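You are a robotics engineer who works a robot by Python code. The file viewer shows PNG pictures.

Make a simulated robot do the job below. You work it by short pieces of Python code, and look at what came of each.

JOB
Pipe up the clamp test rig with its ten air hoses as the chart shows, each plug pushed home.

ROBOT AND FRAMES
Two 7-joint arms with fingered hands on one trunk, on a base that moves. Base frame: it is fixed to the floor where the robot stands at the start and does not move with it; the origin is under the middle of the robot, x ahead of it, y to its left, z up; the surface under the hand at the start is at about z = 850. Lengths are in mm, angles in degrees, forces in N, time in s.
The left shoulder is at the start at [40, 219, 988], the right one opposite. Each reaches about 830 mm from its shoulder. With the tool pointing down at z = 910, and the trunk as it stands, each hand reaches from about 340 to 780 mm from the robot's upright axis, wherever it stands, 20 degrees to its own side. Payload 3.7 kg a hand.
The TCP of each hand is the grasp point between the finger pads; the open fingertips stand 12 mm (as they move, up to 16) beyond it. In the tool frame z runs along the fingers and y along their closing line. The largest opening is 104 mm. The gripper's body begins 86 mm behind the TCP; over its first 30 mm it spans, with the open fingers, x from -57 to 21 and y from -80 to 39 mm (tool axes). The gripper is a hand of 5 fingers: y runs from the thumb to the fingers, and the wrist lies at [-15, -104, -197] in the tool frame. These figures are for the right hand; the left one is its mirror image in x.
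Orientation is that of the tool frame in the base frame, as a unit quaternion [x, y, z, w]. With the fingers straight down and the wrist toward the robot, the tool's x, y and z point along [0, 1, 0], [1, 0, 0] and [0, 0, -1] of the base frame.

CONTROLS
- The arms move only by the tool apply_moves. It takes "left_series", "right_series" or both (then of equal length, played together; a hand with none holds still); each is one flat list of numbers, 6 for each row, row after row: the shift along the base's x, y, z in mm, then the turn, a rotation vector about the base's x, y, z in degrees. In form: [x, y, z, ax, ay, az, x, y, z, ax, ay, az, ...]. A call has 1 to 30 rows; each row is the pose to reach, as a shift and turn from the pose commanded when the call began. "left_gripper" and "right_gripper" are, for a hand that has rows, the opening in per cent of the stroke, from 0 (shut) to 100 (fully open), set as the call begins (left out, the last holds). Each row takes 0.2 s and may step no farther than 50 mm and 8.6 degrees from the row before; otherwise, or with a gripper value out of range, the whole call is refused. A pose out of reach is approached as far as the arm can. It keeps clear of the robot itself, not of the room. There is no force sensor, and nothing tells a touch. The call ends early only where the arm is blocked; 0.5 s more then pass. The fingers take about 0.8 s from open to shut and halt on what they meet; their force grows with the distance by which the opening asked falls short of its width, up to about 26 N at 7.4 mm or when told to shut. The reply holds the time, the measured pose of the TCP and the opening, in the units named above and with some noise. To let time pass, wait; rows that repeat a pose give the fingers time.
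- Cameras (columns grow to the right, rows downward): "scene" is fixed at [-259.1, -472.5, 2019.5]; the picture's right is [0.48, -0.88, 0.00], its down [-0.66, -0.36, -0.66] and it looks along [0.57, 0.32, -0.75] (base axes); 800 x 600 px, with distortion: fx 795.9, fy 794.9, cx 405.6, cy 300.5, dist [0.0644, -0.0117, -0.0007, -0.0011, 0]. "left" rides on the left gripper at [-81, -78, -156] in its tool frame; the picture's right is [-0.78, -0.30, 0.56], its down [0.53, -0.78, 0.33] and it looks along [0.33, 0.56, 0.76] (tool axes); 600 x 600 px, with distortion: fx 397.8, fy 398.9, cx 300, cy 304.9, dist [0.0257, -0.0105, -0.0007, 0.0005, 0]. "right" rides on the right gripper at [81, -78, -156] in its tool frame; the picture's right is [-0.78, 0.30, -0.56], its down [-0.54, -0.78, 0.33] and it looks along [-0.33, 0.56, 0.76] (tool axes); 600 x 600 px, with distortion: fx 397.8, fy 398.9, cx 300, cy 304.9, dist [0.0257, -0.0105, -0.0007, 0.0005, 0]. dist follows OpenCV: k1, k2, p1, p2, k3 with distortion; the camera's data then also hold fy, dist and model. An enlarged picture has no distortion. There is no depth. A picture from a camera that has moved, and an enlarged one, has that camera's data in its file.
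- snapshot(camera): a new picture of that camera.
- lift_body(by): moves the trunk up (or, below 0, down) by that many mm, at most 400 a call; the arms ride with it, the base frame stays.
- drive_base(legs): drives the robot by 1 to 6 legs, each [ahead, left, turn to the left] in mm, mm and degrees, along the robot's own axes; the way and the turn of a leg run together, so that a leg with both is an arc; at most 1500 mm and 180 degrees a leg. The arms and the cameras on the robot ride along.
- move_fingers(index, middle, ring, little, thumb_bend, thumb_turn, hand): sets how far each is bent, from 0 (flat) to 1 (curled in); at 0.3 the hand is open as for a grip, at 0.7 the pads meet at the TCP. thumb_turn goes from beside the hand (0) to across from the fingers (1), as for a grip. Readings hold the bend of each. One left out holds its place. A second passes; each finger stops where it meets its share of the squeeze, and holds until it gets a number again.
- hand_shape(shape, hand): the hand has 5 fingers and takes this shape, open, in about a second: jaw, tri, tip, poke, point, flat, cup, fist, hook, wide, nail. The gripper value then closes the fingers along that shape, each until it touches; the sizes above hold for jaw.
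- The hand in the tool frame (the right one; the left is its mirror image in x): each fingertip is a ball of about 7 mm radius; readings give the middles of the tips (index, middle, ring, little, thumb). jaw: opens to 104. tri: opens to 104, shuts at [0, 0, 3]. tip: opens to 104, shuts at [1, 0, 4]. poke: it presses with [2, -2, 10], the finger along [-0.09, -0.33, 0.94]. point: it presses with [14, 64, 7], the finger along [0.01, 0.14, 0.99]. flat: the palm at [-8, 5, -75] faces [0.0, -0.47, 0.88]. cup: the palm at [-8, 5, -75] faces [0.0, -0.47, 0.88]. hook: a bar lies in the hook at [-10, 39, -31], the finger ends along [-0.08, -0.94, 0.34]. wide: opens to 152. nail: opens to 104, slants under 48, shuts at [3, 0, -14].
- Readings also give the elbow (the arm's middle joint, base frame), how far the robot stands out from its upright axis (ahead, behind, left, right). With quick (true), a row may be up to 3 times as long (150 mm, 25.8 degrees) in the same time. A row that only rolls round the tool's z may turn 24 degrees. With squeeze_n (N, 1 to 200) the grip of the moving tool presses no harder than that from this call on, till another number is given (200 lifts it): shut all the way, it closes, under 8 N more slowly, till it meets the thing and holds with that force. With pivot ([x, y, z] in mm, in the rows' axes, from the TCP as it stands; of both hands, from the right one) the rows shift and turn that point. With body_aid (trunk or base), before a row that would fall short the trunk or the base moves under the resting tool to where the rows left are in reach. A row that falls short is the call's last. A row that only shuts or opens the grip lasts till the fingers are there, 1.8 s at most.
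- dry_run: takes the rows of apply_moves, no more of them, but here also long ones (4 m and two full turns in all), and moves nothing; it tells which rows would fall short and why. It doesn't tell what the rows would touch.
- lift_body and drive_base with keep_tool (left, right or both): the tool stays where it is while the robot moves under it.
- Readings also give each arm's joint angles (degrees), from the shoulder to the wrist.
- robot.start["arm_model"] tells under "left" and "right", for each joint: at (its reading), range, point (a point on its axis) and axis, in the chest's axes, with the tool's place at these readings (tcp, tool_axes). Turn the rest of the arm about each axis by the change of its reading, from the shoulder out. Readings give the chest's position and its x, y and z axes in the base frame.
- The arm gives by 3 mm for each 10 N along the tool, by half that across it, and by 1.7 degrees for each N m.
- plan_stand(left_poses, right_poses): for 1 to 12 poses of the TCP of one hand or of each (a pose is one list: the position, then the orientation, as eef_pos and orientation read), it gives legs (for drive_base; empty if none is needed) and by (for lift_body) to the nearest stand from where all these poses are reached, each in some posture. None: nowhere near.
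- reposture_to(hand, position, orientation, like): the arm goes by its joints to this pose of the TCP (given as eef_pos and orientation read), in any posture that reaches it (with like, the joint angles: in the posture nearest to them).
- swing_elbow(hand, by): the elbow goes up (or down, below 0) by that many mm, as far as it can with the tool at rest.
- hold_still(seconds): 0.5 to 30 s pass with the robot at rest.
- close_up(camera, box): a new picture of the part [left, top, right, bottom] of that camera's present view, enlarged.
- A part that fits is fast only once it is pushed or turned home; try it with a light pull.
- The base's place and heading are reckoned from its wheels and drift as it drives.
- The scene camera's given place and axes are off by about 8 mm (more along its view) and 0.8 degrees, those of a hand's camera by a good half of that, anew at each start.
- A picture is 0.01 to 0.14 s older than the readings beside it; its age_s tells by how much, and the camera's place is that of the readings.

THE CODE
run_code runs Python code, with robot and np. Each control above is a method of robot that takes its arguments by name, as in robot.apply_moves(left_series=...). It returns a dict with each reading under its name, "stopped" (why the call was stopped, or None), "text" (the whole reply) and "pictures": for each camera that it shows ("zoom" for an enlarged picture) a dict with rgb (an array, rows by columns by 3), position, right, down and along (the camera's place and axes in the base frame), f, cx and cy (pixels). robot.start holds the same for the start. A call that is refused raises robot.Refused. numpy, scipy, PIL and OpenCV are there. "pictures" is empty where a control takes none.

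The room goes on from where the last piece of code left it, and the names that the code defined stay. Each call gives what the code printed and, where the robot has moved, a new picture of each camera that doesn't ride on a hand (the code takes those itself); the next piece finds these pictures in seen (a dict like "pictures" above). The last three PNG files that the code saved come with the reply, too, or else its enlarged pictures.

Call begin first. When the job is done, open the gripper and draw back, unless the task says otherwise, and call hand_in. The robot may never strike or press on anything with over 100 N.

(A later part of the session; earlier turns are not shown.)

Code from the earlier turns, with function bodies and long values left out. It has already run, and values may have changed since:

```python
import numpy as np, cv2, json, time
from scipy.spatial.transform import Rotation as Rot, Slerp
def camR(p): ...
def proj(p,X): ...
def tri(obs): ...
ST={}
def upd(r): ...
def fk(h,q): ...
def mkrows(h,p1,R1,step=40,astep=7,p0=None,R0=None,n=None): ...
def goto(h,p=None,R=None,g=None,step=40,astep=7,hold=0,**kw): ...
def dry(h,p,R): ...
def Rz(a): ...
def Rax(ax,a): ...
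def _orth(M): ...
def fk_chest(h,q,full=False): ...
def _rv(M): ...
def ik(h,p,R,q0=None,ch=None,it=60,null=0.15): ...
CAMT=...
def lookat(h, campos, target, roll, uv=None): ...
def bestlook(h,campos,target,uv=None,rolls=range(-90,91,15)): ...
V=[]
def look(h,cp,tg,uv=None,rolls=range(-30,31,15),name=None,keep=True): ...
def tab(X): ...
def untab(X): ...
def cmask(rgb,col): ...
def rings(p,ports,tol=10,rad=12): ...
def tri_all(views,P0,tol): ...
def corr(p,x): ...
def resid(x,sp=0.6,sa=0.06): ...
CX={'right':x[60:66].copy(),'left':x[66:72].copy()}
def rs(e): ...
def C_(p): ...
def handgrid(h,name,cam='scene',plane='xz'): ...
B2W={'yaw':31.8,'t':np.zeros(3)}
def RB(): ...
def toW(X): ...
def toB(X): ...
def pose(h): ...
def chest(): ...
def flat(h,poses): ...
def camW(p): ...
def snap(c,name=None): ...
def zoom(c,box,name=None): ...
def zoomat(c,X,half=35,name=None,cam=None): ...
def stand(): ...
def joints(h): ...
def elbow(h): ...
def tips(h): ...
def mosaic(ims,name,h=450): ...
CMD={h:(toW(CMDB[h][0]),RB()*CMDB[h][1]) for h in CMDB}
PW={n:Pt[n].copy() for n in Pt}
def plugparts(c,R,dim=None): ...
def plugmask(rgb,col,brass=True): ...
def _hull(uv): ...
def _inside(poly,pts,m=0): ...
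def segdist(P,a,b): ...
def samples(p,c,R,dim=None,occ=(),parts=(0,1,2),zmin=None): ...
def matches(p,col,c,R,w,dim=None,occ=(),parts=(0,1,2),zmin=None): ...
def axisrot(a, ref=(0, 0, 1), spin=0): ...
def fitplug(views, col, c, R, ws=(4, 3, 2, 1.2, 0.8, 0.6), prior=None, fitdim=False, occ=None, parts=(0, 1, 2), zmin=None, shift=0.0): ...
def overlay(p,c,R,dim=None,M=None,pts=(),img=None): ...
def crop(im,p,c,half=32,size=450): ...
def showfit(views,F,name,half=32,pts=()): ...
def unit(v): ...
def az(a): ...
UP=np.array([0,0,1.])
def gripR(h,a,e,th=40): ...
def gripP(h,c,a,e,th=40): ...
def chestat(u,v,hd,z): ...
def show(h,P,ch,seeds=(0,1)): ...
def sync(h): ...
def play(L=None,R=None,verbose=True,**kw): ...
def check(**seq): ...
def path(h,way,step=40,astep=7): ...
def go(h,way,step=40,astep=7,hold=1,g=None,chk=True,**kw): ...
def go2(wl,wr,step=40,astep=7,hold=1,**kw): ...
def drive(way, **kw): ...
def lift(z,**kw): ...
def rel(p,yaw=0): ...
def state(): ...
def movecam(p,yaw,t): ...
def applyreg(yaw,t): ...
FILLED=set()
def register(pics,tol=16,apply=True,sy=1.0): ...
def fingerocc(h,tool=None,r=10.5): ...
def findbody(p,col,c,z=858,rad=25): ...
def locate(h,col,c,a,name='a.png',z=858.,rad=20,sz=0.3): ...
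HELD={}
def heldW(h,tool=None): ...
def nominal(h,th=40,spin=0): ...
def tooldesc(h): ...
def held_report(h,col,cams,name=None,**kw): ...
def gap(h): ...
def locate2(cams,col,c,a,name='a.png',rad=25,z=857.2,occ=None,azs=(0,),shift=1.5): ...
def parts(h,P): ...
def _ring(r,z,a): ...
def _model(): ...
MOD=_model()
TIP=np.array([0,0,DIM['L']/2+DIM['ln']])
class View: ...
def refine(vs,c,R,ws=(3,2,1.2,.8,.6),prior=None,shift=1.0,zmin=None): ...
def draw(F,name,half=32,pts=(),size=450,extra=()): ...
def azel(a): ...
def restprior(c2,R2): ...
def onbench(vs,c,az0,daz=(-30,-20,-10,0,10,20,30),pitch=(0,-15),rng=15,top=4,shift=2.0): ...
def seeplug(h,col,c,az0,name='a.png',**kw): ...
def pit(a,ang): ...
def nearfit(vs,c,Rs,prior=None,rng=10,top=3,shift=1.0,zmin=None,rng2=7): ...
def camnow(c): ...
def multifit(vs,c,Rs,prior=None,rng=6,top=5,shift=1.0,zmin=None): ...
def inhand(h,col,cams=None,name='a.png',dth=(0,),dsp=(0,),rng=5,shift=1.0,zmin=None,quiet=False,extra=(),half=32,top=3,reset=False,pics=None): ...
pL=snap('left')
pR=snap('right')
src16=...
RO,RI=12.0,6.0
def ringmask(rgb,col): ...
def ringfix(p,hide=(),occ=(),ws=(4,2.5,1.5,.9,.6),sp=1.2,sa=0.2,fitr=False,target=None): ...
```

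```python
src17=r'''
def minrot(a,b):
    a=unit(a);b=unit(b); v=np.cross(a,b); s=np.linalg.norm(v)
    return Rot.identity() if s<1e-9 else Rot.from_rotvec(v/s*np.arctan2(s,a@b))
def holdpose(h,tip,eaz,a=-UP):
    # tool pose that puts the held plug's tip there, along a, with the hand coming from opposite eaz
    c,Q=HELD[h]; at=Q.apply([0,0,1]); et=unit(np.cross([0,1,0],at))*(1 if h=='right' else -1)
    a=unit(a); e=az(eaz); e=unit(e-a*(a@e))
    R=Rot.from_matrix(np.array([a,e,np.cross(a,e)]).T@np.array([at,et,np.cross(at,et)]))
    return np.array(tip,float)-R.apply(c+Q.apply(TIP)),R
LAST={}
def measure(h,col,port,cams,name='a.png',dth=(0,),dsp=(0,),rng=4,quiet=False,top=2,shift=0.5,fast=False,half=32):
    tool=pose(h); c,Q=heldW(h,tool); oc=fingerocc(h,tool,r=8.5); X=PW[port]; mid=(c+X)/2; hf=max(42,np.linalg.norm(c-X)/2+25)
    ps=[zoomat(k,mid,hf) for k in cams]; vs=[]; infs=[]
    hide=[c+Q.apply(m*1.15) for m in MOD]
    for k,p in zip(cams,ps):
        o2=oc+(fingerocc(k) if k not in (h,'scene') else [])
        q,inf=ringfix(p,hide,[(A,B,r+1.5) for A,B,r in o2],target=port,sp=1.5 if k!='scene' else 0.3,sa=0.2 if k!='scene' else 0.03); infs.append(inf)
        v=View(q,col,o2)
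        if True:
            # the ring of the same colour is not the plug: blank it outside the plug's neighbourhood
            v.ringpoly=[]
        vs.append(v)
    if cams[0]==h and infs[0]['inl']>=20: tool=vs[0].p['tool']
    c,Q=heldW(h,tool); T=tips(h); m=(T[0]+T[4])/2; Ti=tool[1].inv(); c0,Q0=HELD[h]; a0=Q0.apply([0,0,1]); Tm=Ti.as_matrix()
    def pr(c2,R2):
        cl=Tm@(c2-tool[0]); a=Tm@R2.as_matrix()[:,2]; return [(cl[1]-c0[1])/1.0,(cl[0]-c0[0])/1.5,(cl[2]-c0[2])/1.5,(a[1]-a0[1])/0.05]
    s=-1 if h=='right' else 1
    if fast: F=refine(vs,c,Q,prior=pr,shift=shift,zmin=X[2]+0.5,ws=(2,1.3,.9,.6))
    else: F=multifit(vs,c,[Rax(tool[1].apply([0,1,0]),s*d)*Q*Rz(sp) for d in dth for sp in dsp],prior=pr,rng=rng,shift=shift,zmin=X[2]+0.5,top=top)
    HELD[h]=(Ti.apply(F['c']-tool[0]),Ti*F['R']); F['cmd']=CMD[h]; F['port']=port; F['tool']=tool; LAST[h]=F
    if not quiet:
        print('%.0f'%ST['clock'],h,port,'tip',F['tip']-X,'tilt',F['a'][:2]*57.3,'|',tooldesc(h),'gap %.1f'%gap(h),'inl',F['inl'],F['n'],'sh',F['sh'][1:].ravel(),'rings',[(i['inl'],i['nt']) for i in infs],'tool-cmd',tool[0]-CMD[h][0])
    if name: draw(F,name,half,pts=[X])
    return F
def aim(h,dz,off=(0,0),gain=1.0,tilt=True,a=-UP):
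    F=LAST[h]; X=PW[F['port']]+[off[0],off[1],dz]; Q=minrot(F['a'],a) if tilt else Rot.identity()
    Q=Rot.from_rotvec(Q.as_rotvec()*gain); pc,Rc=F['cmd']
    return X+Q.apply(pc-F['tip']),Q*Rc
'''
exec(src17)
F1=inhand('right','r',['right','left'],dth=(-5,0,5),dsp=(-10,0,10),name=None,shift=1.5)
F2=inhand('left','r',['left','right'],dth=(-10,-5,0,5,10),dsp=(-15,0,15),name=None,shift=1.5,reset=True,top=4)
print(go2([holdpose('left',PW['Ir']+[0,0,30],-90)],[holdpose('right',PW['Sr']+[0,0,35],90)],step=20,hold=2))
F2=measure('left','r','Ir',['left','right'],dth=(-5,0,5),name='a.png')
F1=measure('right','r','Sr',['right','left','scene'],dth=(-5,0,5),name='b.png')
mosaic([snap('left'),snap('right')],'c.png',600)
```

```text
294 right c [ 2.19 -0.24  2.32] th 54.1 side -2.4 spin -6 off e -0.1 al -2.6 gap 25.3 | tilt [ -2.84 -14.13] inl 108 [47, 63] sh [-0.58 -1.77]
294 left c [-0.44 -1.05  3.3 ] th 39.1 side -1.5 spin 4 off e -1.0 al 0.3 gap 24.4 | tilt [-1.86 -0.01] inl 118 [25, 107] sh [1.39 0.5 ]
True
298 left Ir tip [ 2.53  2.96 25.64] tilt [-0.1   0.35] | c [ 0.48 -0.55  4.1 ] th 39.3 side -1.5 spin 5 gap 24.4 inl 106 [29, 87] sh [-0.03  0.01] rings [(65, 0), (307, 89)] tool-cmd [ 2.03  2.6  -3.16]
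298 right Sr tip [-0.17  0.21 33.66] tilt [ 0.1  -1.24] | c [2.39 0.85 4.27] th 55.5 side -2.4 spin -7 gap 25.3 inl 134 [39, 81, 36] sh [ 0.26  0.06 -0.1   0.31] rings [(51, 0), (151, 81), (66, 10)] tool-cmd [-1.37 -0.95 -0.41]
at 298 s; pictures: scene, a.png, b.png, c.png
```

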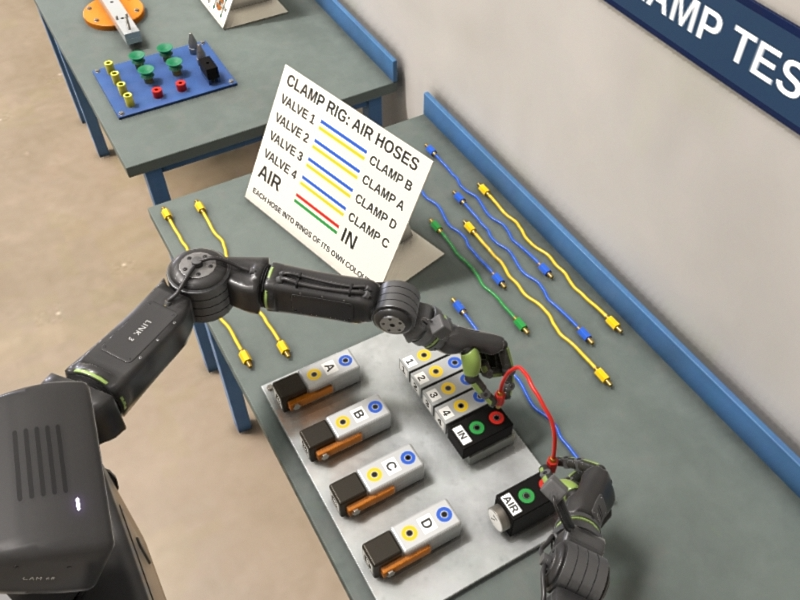

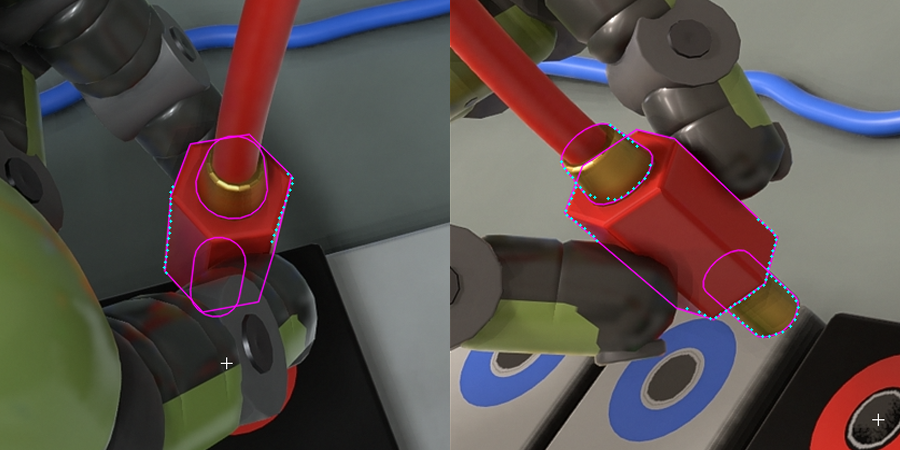

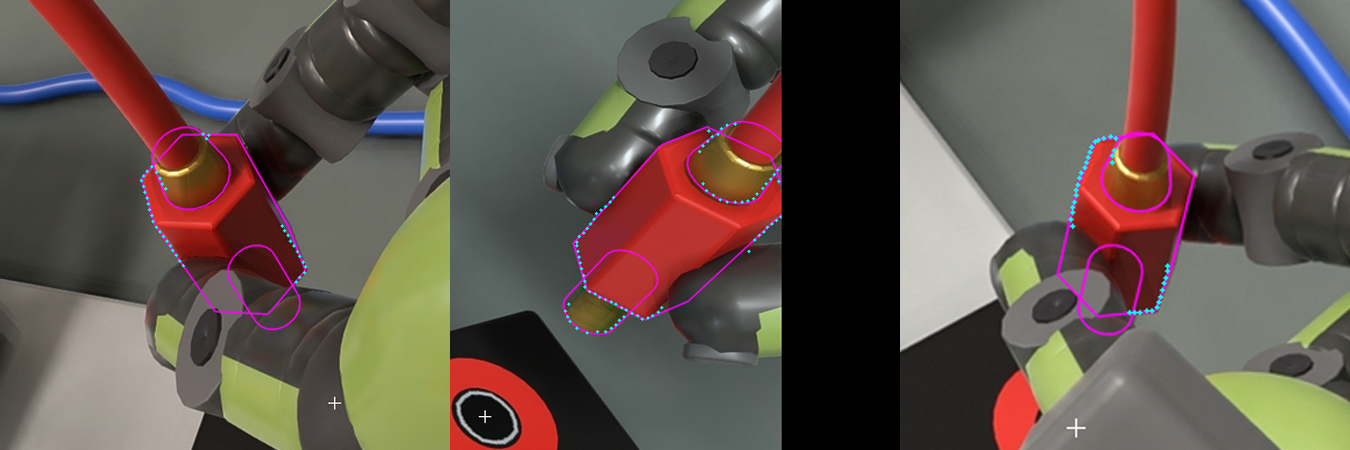

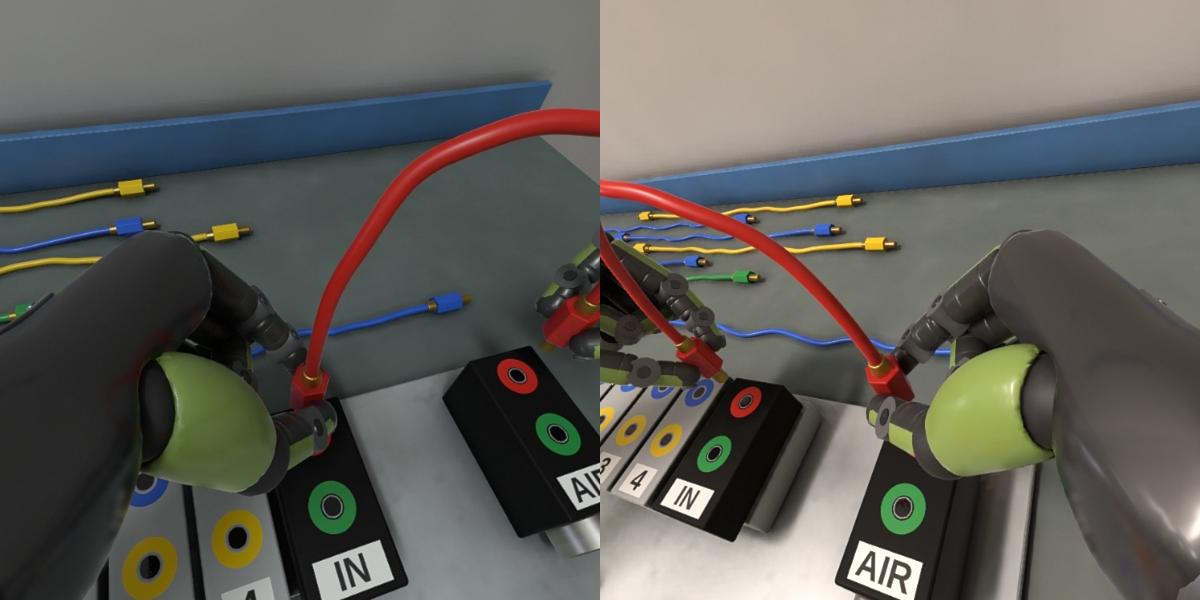

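```python
src18=r'''
def fixedzoom(k,mid,hf,hide,occ,port):
    p=zoomat(k,mid,hf)
    if k!='scene':
        w=zoom(k,[0,0,600,600]); w2,i0=ringfix(w,hide,occ,ws=(5,3,2,1.3,1.),target=port,sp=1.5,sa=0.2)
        if i0['inl']>=40:
            for key in ('position','right','down','along','tool'): p[key]=w2[key]
            q,inf=ringfix(p,hide,occ,ws=(1.5,.9,.6),target=port,sp=0.4,sa=0.05); inf['wide']=i0['inl']; inf['inl']+=i0['inl']; return q,inf
    q,inf=ringfix(p,hide,occ,target=port,sp=1.5 if k!='scene' else 0.25,sa=0.2 if k!='scene' else 0.02); inf['wide']=0; return q,inf
def measure(h,col,port,cams,name='a.png',dth=(0,),dsp=(0,),rng=4,quiet=False,top=2,shift=0.5,fast=False,half=32):
    tool=pose(h); c,Q=heldW(h,tool); oc=fingerocc(h,tool,r=8.5); X=PW[port]; mid=(c+X)/2; hf=max(40,np.linalg.norm(c-X)/2+25)
    vs=[]; infs=[]; hide=[c+Q.apply(m*1.15) for m in MOD]
    for k in cams:
        o2=oc+(fingerocc(k) if k not in (h,'scene') else [])
        q,inf=fixedzoom(k,mid,hf,hide,[(A,B,r+1.5) for A,B,r in o2],port); infs.append(inf); vs.append(View(q,col,o2))
    if cams[0]==h and infs[0]['inl']>=20: tool=vs[0].p['tool']
    c,Q=heldW(h,tool); Ti=tool[1].inv(); c0,Q0=HELD[h]; a0=Q0.apply([0,0,1]); Tm=Ti.as_matrix()
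    def pr(c2,R2):
        cl=Tm@(c2-tool[0]); a=Tm@R2.as_matrix()[:,2]; return [(cl[1]-c0[1])/1.0,(cl[0]-c0[0])/1.5,(cl[2]-c0[2])/1.5,(a[1]-a0[1])/0.05]
    s=-1 if h=='right' else 1
    if fast: F=refine(vs,c,Q,prior=pr,shift=shift,zmin=X[2]+0.5,ws=(2,1.3,.9,.6))
    else: F=multifit(vs,c,[Rax(tool[1].apply([0,1,0]),s*d)*Q*Rz(sp) for d in dth for sp in dsp],prior=pr,rng=rng,shift=shift,zmin=X[2]+0.5,top=top)
    HELD[h]=(Ti.apply(F['c']-tool[0]),Ti*F['R']); F['cmd']=CMD[h]; F['port']=port; F['tool']=tool; LAST[h]=F
    if not quiet:
        print('%.0f'%ST['clock'],h,port,'tip',F['tip']-X,'tilt',F['a'][:2]*57.3,'|',tooldesc(h),'gap %.1f'%gap(h),'inl',F['inl'],F['n'],'sh',F['sh'][1:].ravel(),'rings',[(i['inl'],i['nt']) for i in infs],'tool-cmd',tool[0]-CMD[h][0])
    if name: draw(F,name,half,pts=[X])
    return F
'''
exec(src18)
F2=measure('left','r','Ir',['left','right'],name=None)
go('left',[aim('left',6)],step=8,hold=2)
F2=measure('left','r','Ir',['left','right'],name='a.png',fast=True)
go('left',[aim('left',2.5)],step=8,hold=2)
F2=measure('left','r','Ir',['left','right'],name='b.png',fast=True)
```

```text
298 left Ir tip [ 2.7   2.92 25.55] tilt [-0.03  0.48] | c [ 0.71 -0.42  4.56] th 39.3 side -1.3 spin 5 gap 24.4 inl 107 [31, 87] sh [ 0.15 -0.15] rings [(397, 0), (520, 88)] tool-cmd [ 2.04  2.6  -2.76]
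300 left Ir tip [ 0.3  -2.65  7.79] tilt [-0.04 -0.72] | c [ 2.34 -0.7   4.19] th 39.0 side -1.5 spin 6 gap 24.4 inl 95 [27, 81] sh [ 0.03 -0.29] rings [(355, 7), (288, 53)] tool-cmd [ 2.61 -1.22 -0.24]
300 left Ir tip [-0.27 -0.03  3.95] tilt [-0.16 -0.69] | c [ 3.02 -0.04  4.48] th 37.9 side -1.5 spin 6 gap 24.4 inl 83 [27, 70] sh [-0.17 -0.11] rings [(336, 2), (293, 54)] tool-cmd [ 1.76 -1.33  1.83]
at 300 s; pictures: scene, a.png, b.png
```

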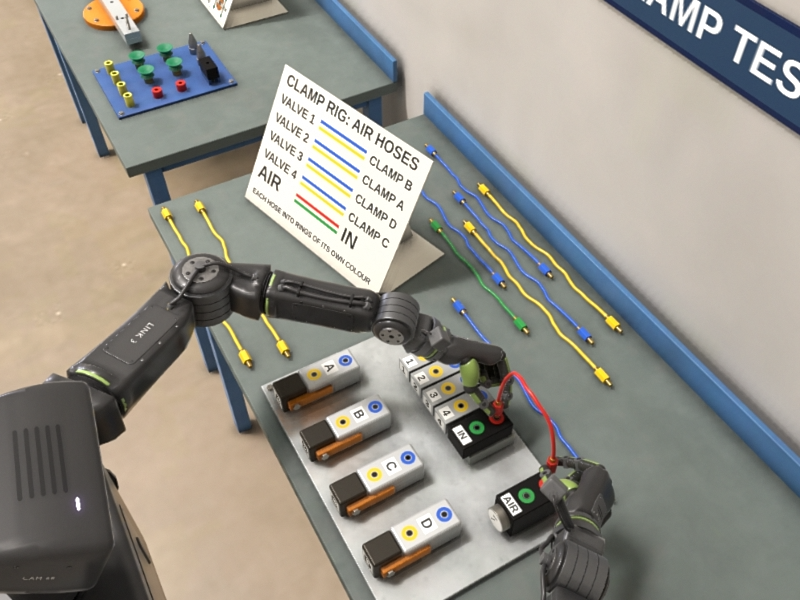

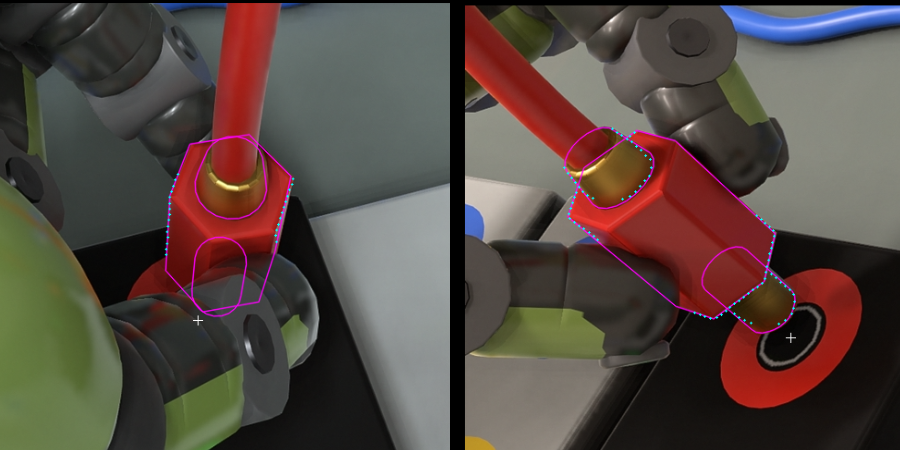

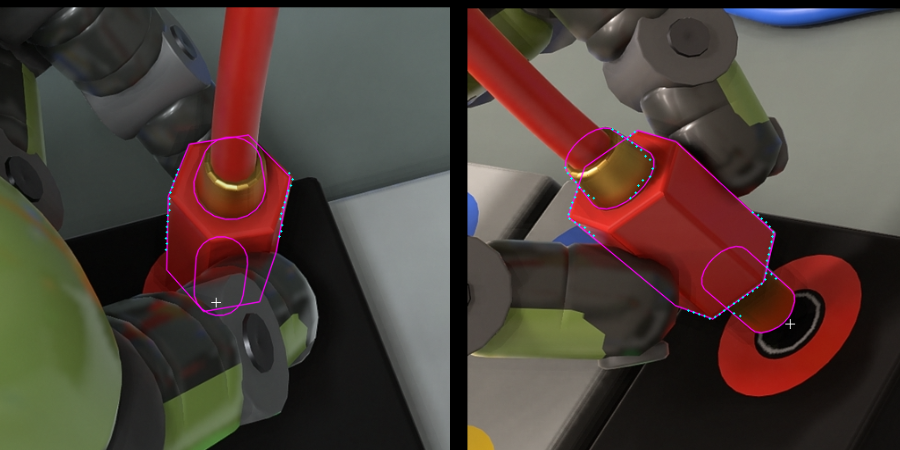

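```python
# exact nominal camera mounts from the calibration views
for h in ('left','right'):
    ts=[];Cs=[]
    for v in V:
        if v['cam']!=h: continue
        R=Rot.from_quat(v['st'][h+'_orientation']); ts.append(R.inv().apply(v['position']-np.array(v['st'][h+'_eef_pos']))); Cs.append(R.inv().as_matrix()@camR(v))
    print(h,np.mean(ts,0),np.std(ts,0),np.degrees(Rot.from_matrix(_orth(np.mean(Cs,0))@CAMT[h][1].T).as_rotvec()), np.degrees(np.std([Rot.from_matrix(c@CAMT[h][1].T).as_rotvec() for c in Cs],0)))
    CAMT[h]=(np.mean(ts,0),_orth(np.mean(Cs,0)))
src19=r'''
def camW(p):
    q=corr(p,CX[p['cam']])
    if p['cam']=='scene': Q,t=Rz(31.8),np.zeros(3)
    else: Q,t=RB(),B2W['t']
    q['position']=Q.apply(q['position'])+t
    for k in ('right','down','along'): q[k]=Q.apply(q[k])
    if p['cam']!='scene':
        tc,C=CAMT[p['cam']]; R=Q*Rot.from_matrix(camR(p)@C.T); q['tool']=(Q.apply(p['position'])+t-R.apply(tc),R)
    return q
'''
exec(src19)
for dz in (-6,-4,-4):
    go('left',[(CMD['left'][0]+[0,0,dz],None)],step=3,hold=2)
    F2=measure('left','r','Ir',['left','right'],name='a.png',fast=True)
    print('   meas-cmd',pose('left')[0]-CMD['left'][0],tips('left')[[0,4]].ravel())
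```

```text
left [ -80.94  -77.6  -156.19] [0.42 1.   0.84] [0.   0.01 0.02] [0.12 0.07 0.07]
right [  80.57  -78.17 -156.07] [0.79 0.68 0.59] [0.   0.03 0.26] [0.07 0.08 0.06]
301 left Ir tip [-0.37 -0.77 -2.12] tilt [ 0.35 -3.08] | c [0.87 0.42 4.7 ] th 35.7 side -0.9 spin 7 gap 24.4 inl 57 [23, 44] sh [-0.09  0.17] rings [(295, 3), (237, 39)] tool-cmd [1.   0.78 0.54]
   meas-cmd [-0.26 -0.65  0.67] [ -1.9  11.4   4.2  -0.8 -13.    3.2]
303 left Ir tip [-0.23 -1.08 -3.68] tilt [-1.49 -3.61] | c [0.51 0.76 4.54] th 35.2 side -3.0 spin 7 gap 23.2 inl 69 [24, 55] sh [-0.13  0.08] rings [(335, 1), (223, 30)] tool-cmd [1.59 0.88 2.6 ]
   meas-cmd [ 0.66 -0.06  1.77] [ -1.9  11.4   4.2   0.5 -11.6   2.1]
304 left Ir tip [-0.01 -1.08 -6.68] tilt [-1.68 -1.67] | c [0.04 0.86 4.39] th 37.2 side -3.2 spin 9 gap 23.2 inl 63 [23, 62] sh [-0.04 -0.03] rings [(316, 2), (213, 25)] tool-cmd [1.8  0.31 3.22]
   meas-cmd [ 1.37 -1.15  3.47] [ -1.9  11.4   4.2   0.5 -11.6   2.1]
at 304 s; pictures: scene, a.png
```

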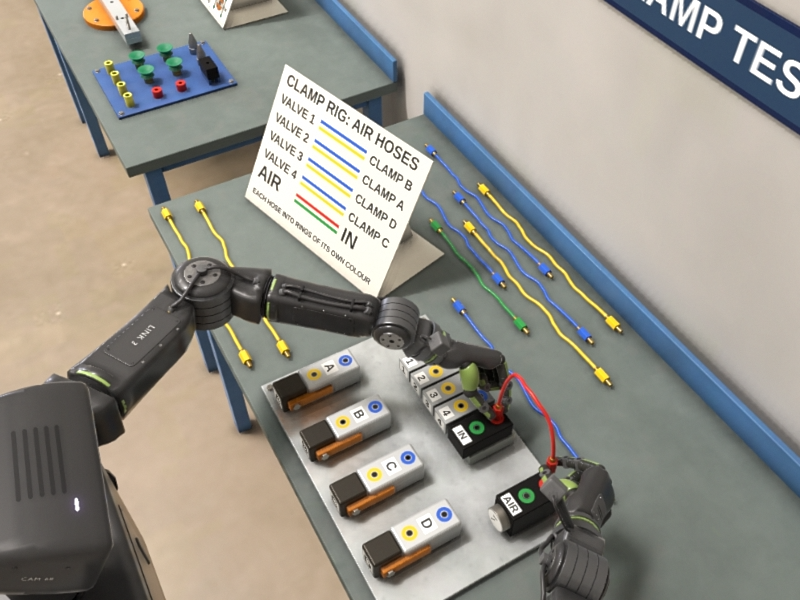

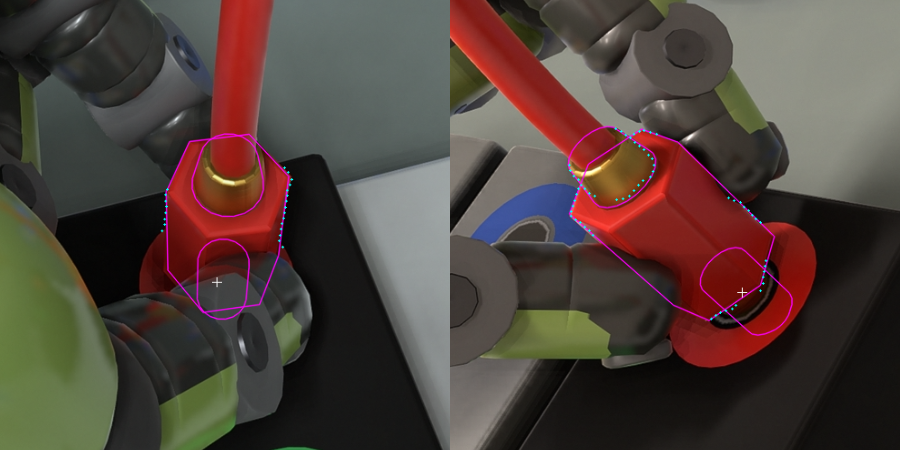

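```python
go('left',[(None,None)],hold=2,g=0,squeeze_n=20)
for dz in (-3,-3,-3):
    go('left',[(CMD['left'][0]+[0,0,dz],None)],step=3,hold=2)
    F2=measure('left','r','Ir',['left','right'],name='a.png',fast=True)
    print('   meas-cmd',pose('left')[0]-CMD['left'][0],tips('left')[[0,4]].ravel())
```

```text
305 left Ir tip [ 0.12 -1.04 -6.95] tilt [-1.74 -1.5 ] | c [-0.27  1.1   3.81] th 37.5 side -3.3 spin 8 gap 22.3 inl 64 [22, 59] sh [-0.04 -0.25] rings [(300, 4), (206, 21)] tool-cmd [1.73 0.17 5.3 ]
   meas-cmd [ 1.67 -1.43  5.37] [ -0.3  10.6   3.9   0.5 -11.6   2.1]
!! left err 8.3 0.4 [505.44  10.91 935.4 ] [84.7, 37.3, -92.8, 76.4, 86.3, -29.9, 53.2]
306 left Ir tip [-0.06 -1.09 -7.55] tilt [-2.75 -0.81] | c [-0.6   1.06  3.66] th 38.2 side -4.5 spin 7 gap 22.6 inl 69 [22, 57] sh [-0.06 -0.18] rings [(310, 4), (218, 19)] tool-cmd [ 2.01 -0.02  7.35]
   meas-cmd [ 2.06 -1.66  7.87] [ -0.3  10.6   3.9  -1.6 -11.9   2.1]
!! left err 9.3 0.5 [505.25  11.39 933.6 ] [84.5, 37.2, -92.7, 76.0, 86.4, -29.8, 52.9]
307 left Ir tip [-0.17 -1.06 -8.42] tilt [-2.87 -0.53] | c [-1.47  1.01  3.48] th 38.6 side -4.7 spin 8 gap 22.7 inl 68 [21, 56] sh [-0.03 -0.22] rings [(328, 5), (242, 18)] tool-cmd [2.02 0.46 8.78]
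   meas-cmd [ 1.87 -1.18  9.07] [ -1.8  10.7   3.8  -1.6 -11.9   2.1]
at 307 s; pictures: scene, a.png
```

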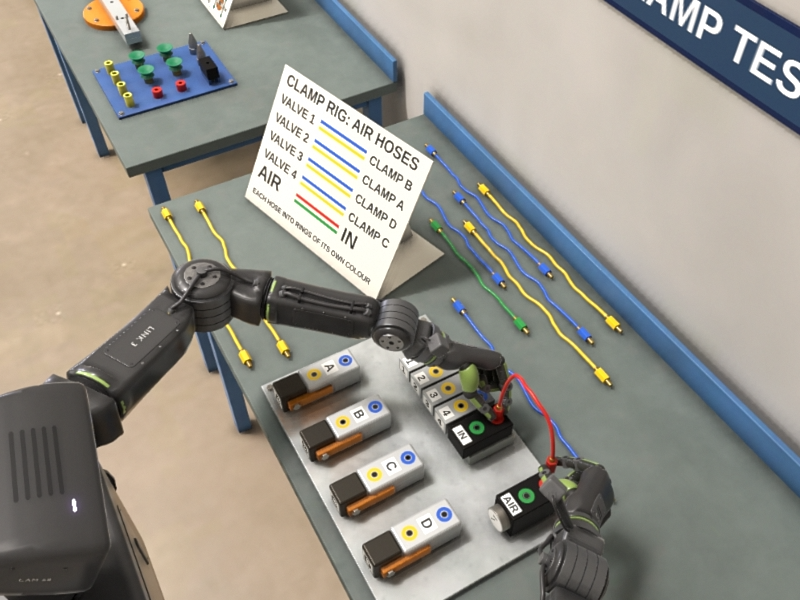

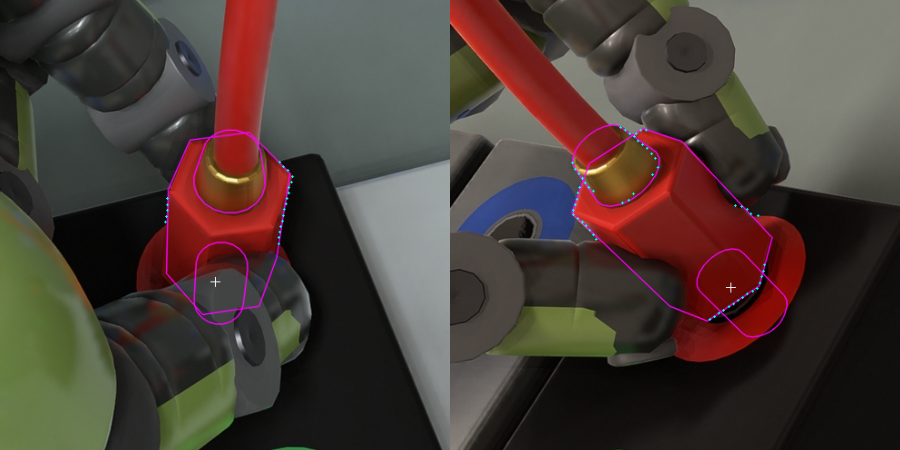

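```python
for d in ([-1.5,0,0],[0,-1.5,0],[-1,-1,0]):
    go('left',[(CMD['left'][0]+d,None)],step=3,hold=2)
    F2=measure('left','r','Ir',['left','right'],name='a.png',fast=True)
    print('   meas-cmd',pose('left')[0]-CMD['left'][0],tips('left')[[0,4]].ravel())
```

```text
!! left err 9.3 0.6 [503.87  12.05 933.6 ] [84.5, 37.5, -92.8, 76.6, 85.9, -29.7, 53.5]
307 left Ir tip [-0.27 -1.03 -8.61] tilt [-1.35 -0.14] | c [-1.44  1.07  3.47] th 39.1 side -3.2 spin 7 gap 21.8 inl 60 [20, 53] sh [-0.06 -0.15] rings [(325, 6), (200, 24)] tool-cmd [2.72 0.3  8.62]
   meas-cmd [ 1.99 -0.53  9.07] [ -1.8  10.7   3.8  -0.4 -11.    1.7]
!! left err 9.3 0.6 [503.84  11.91 933.6 ] [84.5, 37.5, -92.8, 76.7, 85.7, -29.6, 53.7]
308 left Ir tip [-0.16 -1.03 -8.67] tilt [-0.88  0.03] | c [-1.36  1.13  3.47] th 39.2 side -2.8 spin 8 gap 21.8 inl 62 [20, 54] sh [-0.05 -0.14] rings [(311, 6), (242, 23)] tool-cmd [2.55 1.65 8.62]
   meas-cmd [1.96 0.84 9.07] [ -1.8  10.7   3.8  -0.4 -11.    1.7]
!! left err 9.5 0.8 [502.46  10.18 933.9 ] [84.6, 37.7, -93.0, 77.2, 84.9, -29.5, 54.6]
309 left Ir tip [-0.34 -1.19 -8.84] tilt [0.08 0.09] | c [-1.32  1.2   3.46] th 39.2 side -1.9 spin 8 gap 23.0 inl 47 [19, 41] sh [-0.03 -0.11] rings [(308, 10), (238, 20)] tool-cmd [2.88 2.43 8.46]
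   meas-cmd [1.58 0.11 9.37] [ -2.5  11.8   4.2  -0.4 -11.    1.7]
at 309 s; pictures: scene, a.png
```

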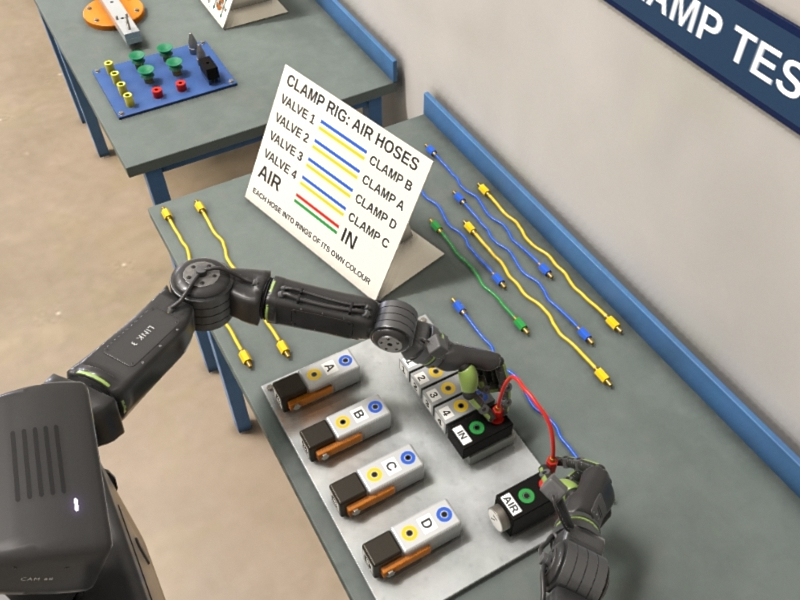

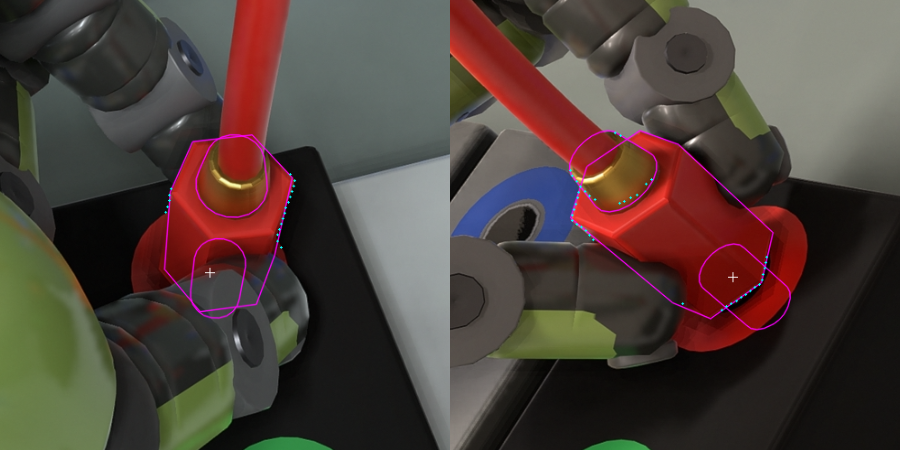

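```python
F2=measure('left','r','Ir',['left','right'],name='a.png',dth=(-3,0,3),top=3)
print('   meas-cmd',pose('left')[0]-CMD['left'][0],tips('left')[[0,4]].ravel())
z=zoomat('right',PW['Ir']+[0,0,8],20); zs=zoomat('scene',PW['Ir']+[0,0,8],20)
mosaic([crop(z['rgb'],z,PW['Ir']+[0,0,8],25,600),crop(zs['rgb'],zs,PW['Ir']+[0,0,8],25,600)],'b.png',600)
```

```text
309 left Ir tip [-0.19 -0.92 -8.84] tilt [0.42 0.62] | c [-1.28  1.21  3.43] th 39.8 side -1.5 spin 9 gap 23.0 inl 49 [18, 38] sh [-0.06 -0.14] rings [(300, 10), (246, 19)] tool-cmd [2.88 2.42 8.46]
   meas-cmd [1.58 0.11 9.37] [ -2.5  11.8   4.2  -0.4 -11.    1.7]
at 309 s; pictures: a.png, b.png
```

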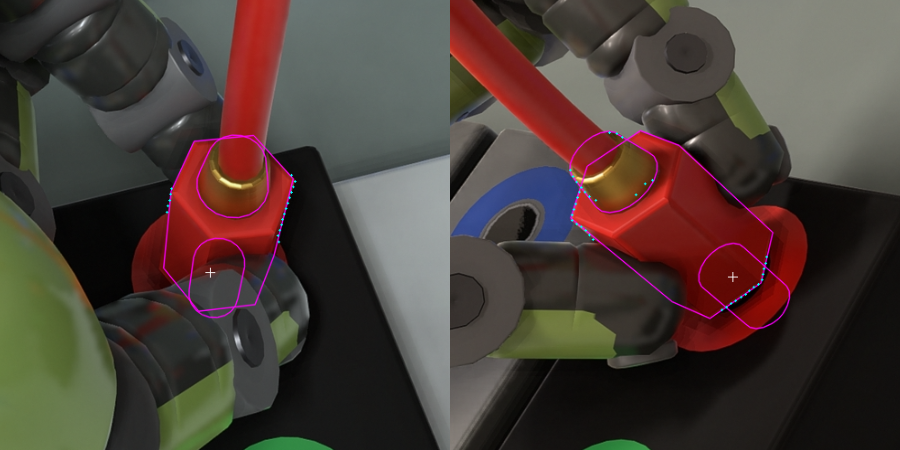

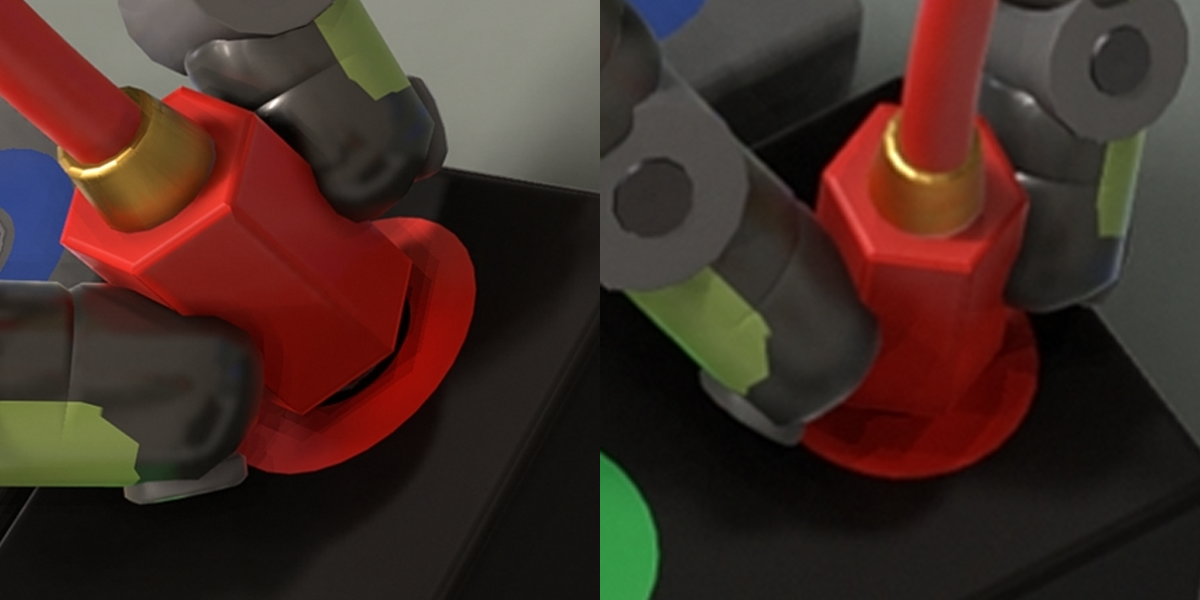

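```python
go('left',[(None,None)],hold=2,g=0,squeeze_n=200)
for d in ([-0.5,-0.5,-2.5],[-0.5,-0.5,-2.5]):
    go('left',[(CMD['left'][0]+d,None)],step=3,hold=2)
    F2=measure('left','r','Ir',['left','right'],name='a.png')
    print('   meas-cmd',pose('left')[0]-CMD['left'][0],tips('left')[[0,4]].ravel())
    if F2['tip'][2]-PW['Ir'][2]<-11.5: break
z=zoomat('right',PW['Ir']+[0,0,8],20); zs=zoomat('scene',PW['Ir']+[0,0,8],20)
mosaic([crop(z['rgb'],z,PW['Ir']+[0,0,8],25,600),crop(zs['rgb'],zs,PW['Ir']+[0,0,8],25,600)],'b.png',600)
```

```text
!! left err 9.9 0.8 [502.51   9.73 934.3 ] [84.6, 37.7, -92.9, 77.2, 84.9, -29.5, 54.6]
!! left err 8.1 0.7 [502.07  10.04 929.9 ] [84.3, 37.6, -93.1, 77.4, 84.3, -29.2, 55.1]
310 left Ir tip [ -0.78  -2.47 -11.93] tilt [ 0.15 -1.98] | c [-0.69  1.03  3.53] th 37.1 side -1.9 spin 6 gap 23.3 inl 43 [15, 46] sh [-0.05 -0.07] rings [(277, 7), (226, 5)] tool-cmd [3.07 2.1  8.31]
   meas-cmd [1.69 0.47 7.87] [ -0.7  12.    4.1  -0.5 -11.2   2.4]
at 311 s; pictures: scene, a.png, b.png
```

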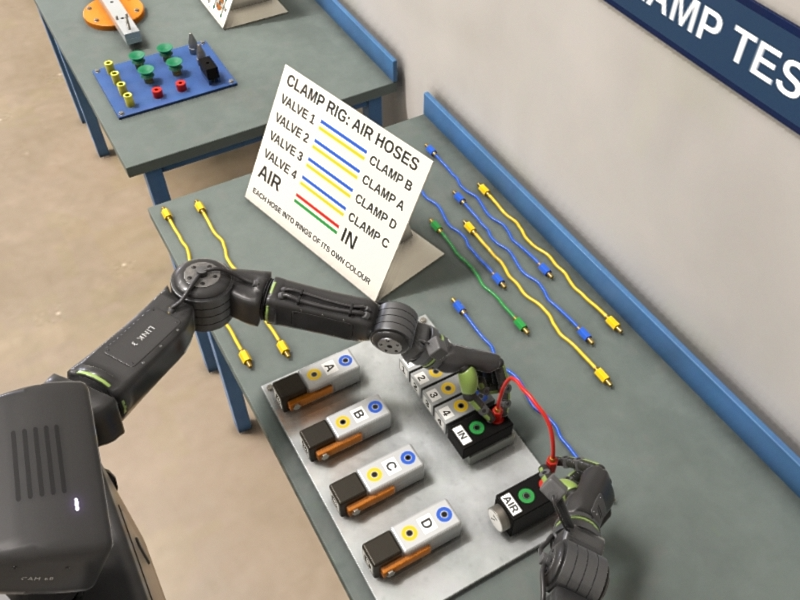

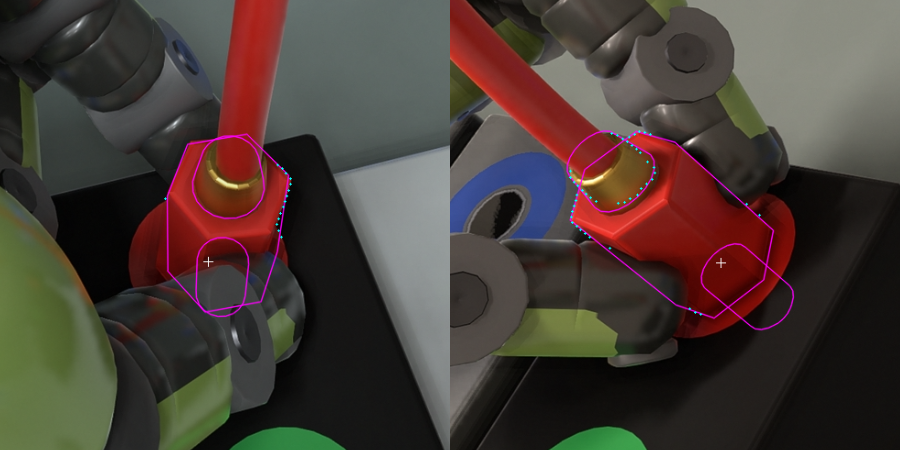

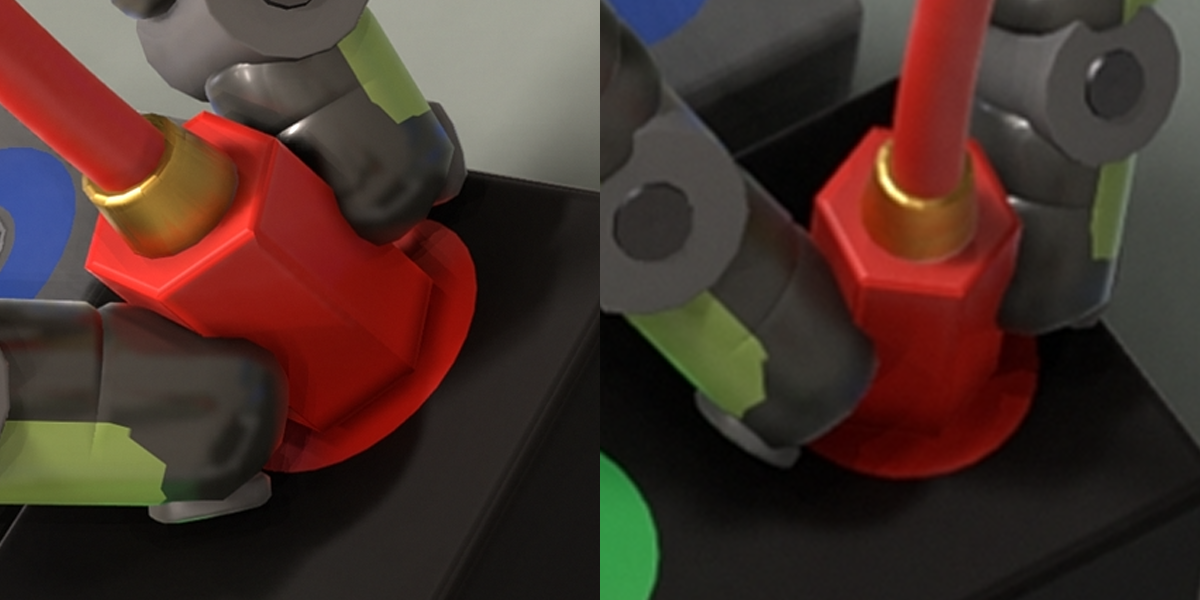

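```python
for d in ([0,0,-2],[1.5,1.5,9],[0.5,0.5,3.5]):
    go('left',[(CMD['left'][0]+d,None)],step=3,hold=2)
    F2=measure('left','r','Ir',['left','right'],name='a.png')
    print('   centre z',F2['c'][2]-PW['Ir'][2],'tool z',F2['tool'][0][2],'meas-cmd',pose('left')[0]-CMD['left'][0],tips('left')[[0,4]].ravel())
z=zoomat('right',PW['Ir']+[0,0,8],20); zs=zoomat('scene',PW['Ir']+[0,0,8],20)
mosaic([crop(z['rgb'],z,PW['Ir']+[0,0,8],25,600),crop(zs['rgb'],zs,PW['Ir']+[0,0,8],25,600)],'b.png',600)
```

```text
!! left err 9.5 0.8 [502.1   10.18 929.4 ] [84.2, 37.5, -93.0, 77.1, 84.5, -29.2, 54.8]
311 left Ir tip [ -0.82  -3.02 -12.31] tilt [-0.15 -3.16] | c [-0.92  1.01  3.56] th 35.9 side -2.2 spin 6 gap 23.3 inl 39 [16, 42] sh [-0.02  0.08] rings [(276, 11), (231, 5)] tool-cmd [3.18 2.26 9.79]
   centre z 12.399967228094852 tool z 929.827358029407 meas-cmd [1.72 0.61 9.37] [ -0.7  12.    4.1  -0.5 -11.2   2.4]
313 left Ir tip [ -0.96  -3.17 -12.27] tilt [-0.78 -4.65] | c [-0.44  1.01  4.13] th 34.2 side -2.4 spin 5 gap 23.3 inl 40 [15, 43] sh [-0.1  -0.02] rings [(268, 7), (248, 6)] tool-cmd [1.81 1.22 1.56]
   centre z 12.399506038849495 tool z 930.5908029023275 meas-cmd [ 0.39 -0.42  1.07] [ -0.7  12.    4.1  -0.5 -11.2   2.4]
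314 left Ir tip [ -1.81  -4.05 -12.29] tilt [-2.25 -6.25] | c [-1.35  0.55  4.87] th 32.4 side -3.6 spin 4 gap 24.1 inl 42 [16, 45] sh [-0.01  0.03] rings [(292, 8), (238, 6)] tool-cmd [ 1.57  1.7  -2.02]
   centre z 12.292114389985045 tool z 930.5158336150488 meas-cmd [ 0.65 -0.07 -1.93] [ -2.   12.    4.9  -0.1 -11.9   2.1]
at 314 s; pictures: scene, a.png, b.png
```

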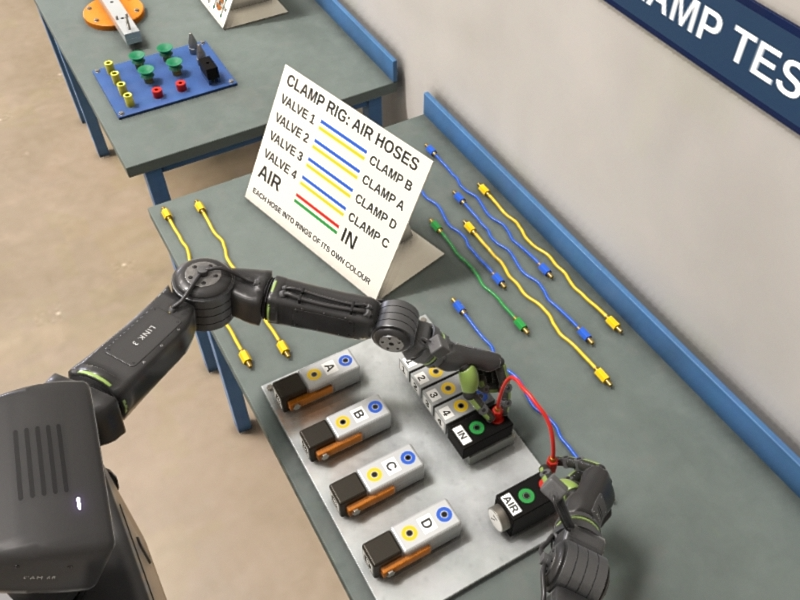

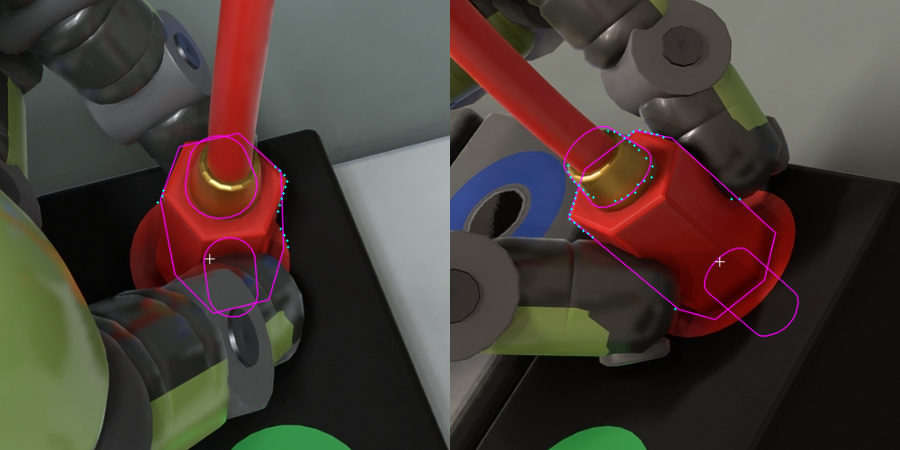

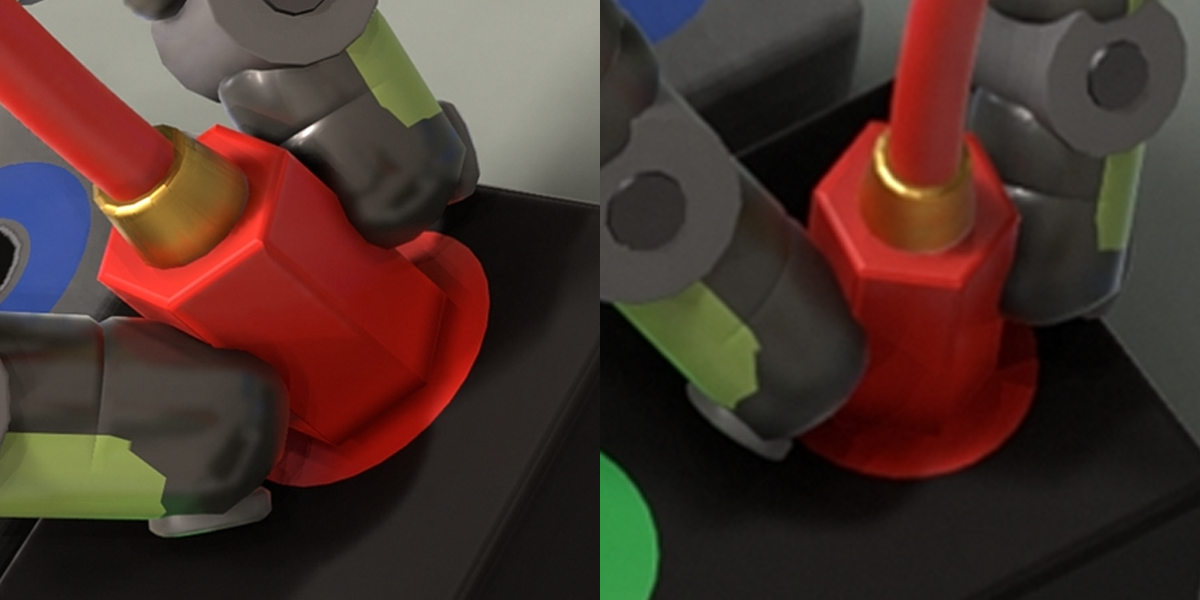

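```python
go('left',[(CMD['left'][0]+[0,0,-2.5],None)],step=3,hold=0)
go('left',[(None,None)],g=28,hold=4)
go('left',[(CMD['left'][0]+[0,20,12],None),(CMD['left'][0]+[0,35,45],None)],step=10,hold=0)
FILLED.add('Ir')
go('left',[(CMD['left'][0]+[0,0,10],Rz(-20)*CMD['left'][1])],hold=2)
F1=measure('right','r','Sr',['right','left','scene'],dth=(-5,0,5,10),name='b.png')
mosaic([snap('left'),snap('right')],'c.png',600)
```

```text
320 right Sr tip [-0.03  0.05 33.41] tilt [ 0.48 -2.45] | c [ 1.44 -0.13  3.88] th 56.8 side -2.1 spin -7 gap 25.3 inl 145 [39, 96, 36] sh [-0.06  0.26 -0.06  0.35] rings [(309, 0), (521, 82), (66, 9)] tool-cmd [-0.41  0.29 -0.1 ]
at 320 s; pictures: scene, b.png, c.png
```

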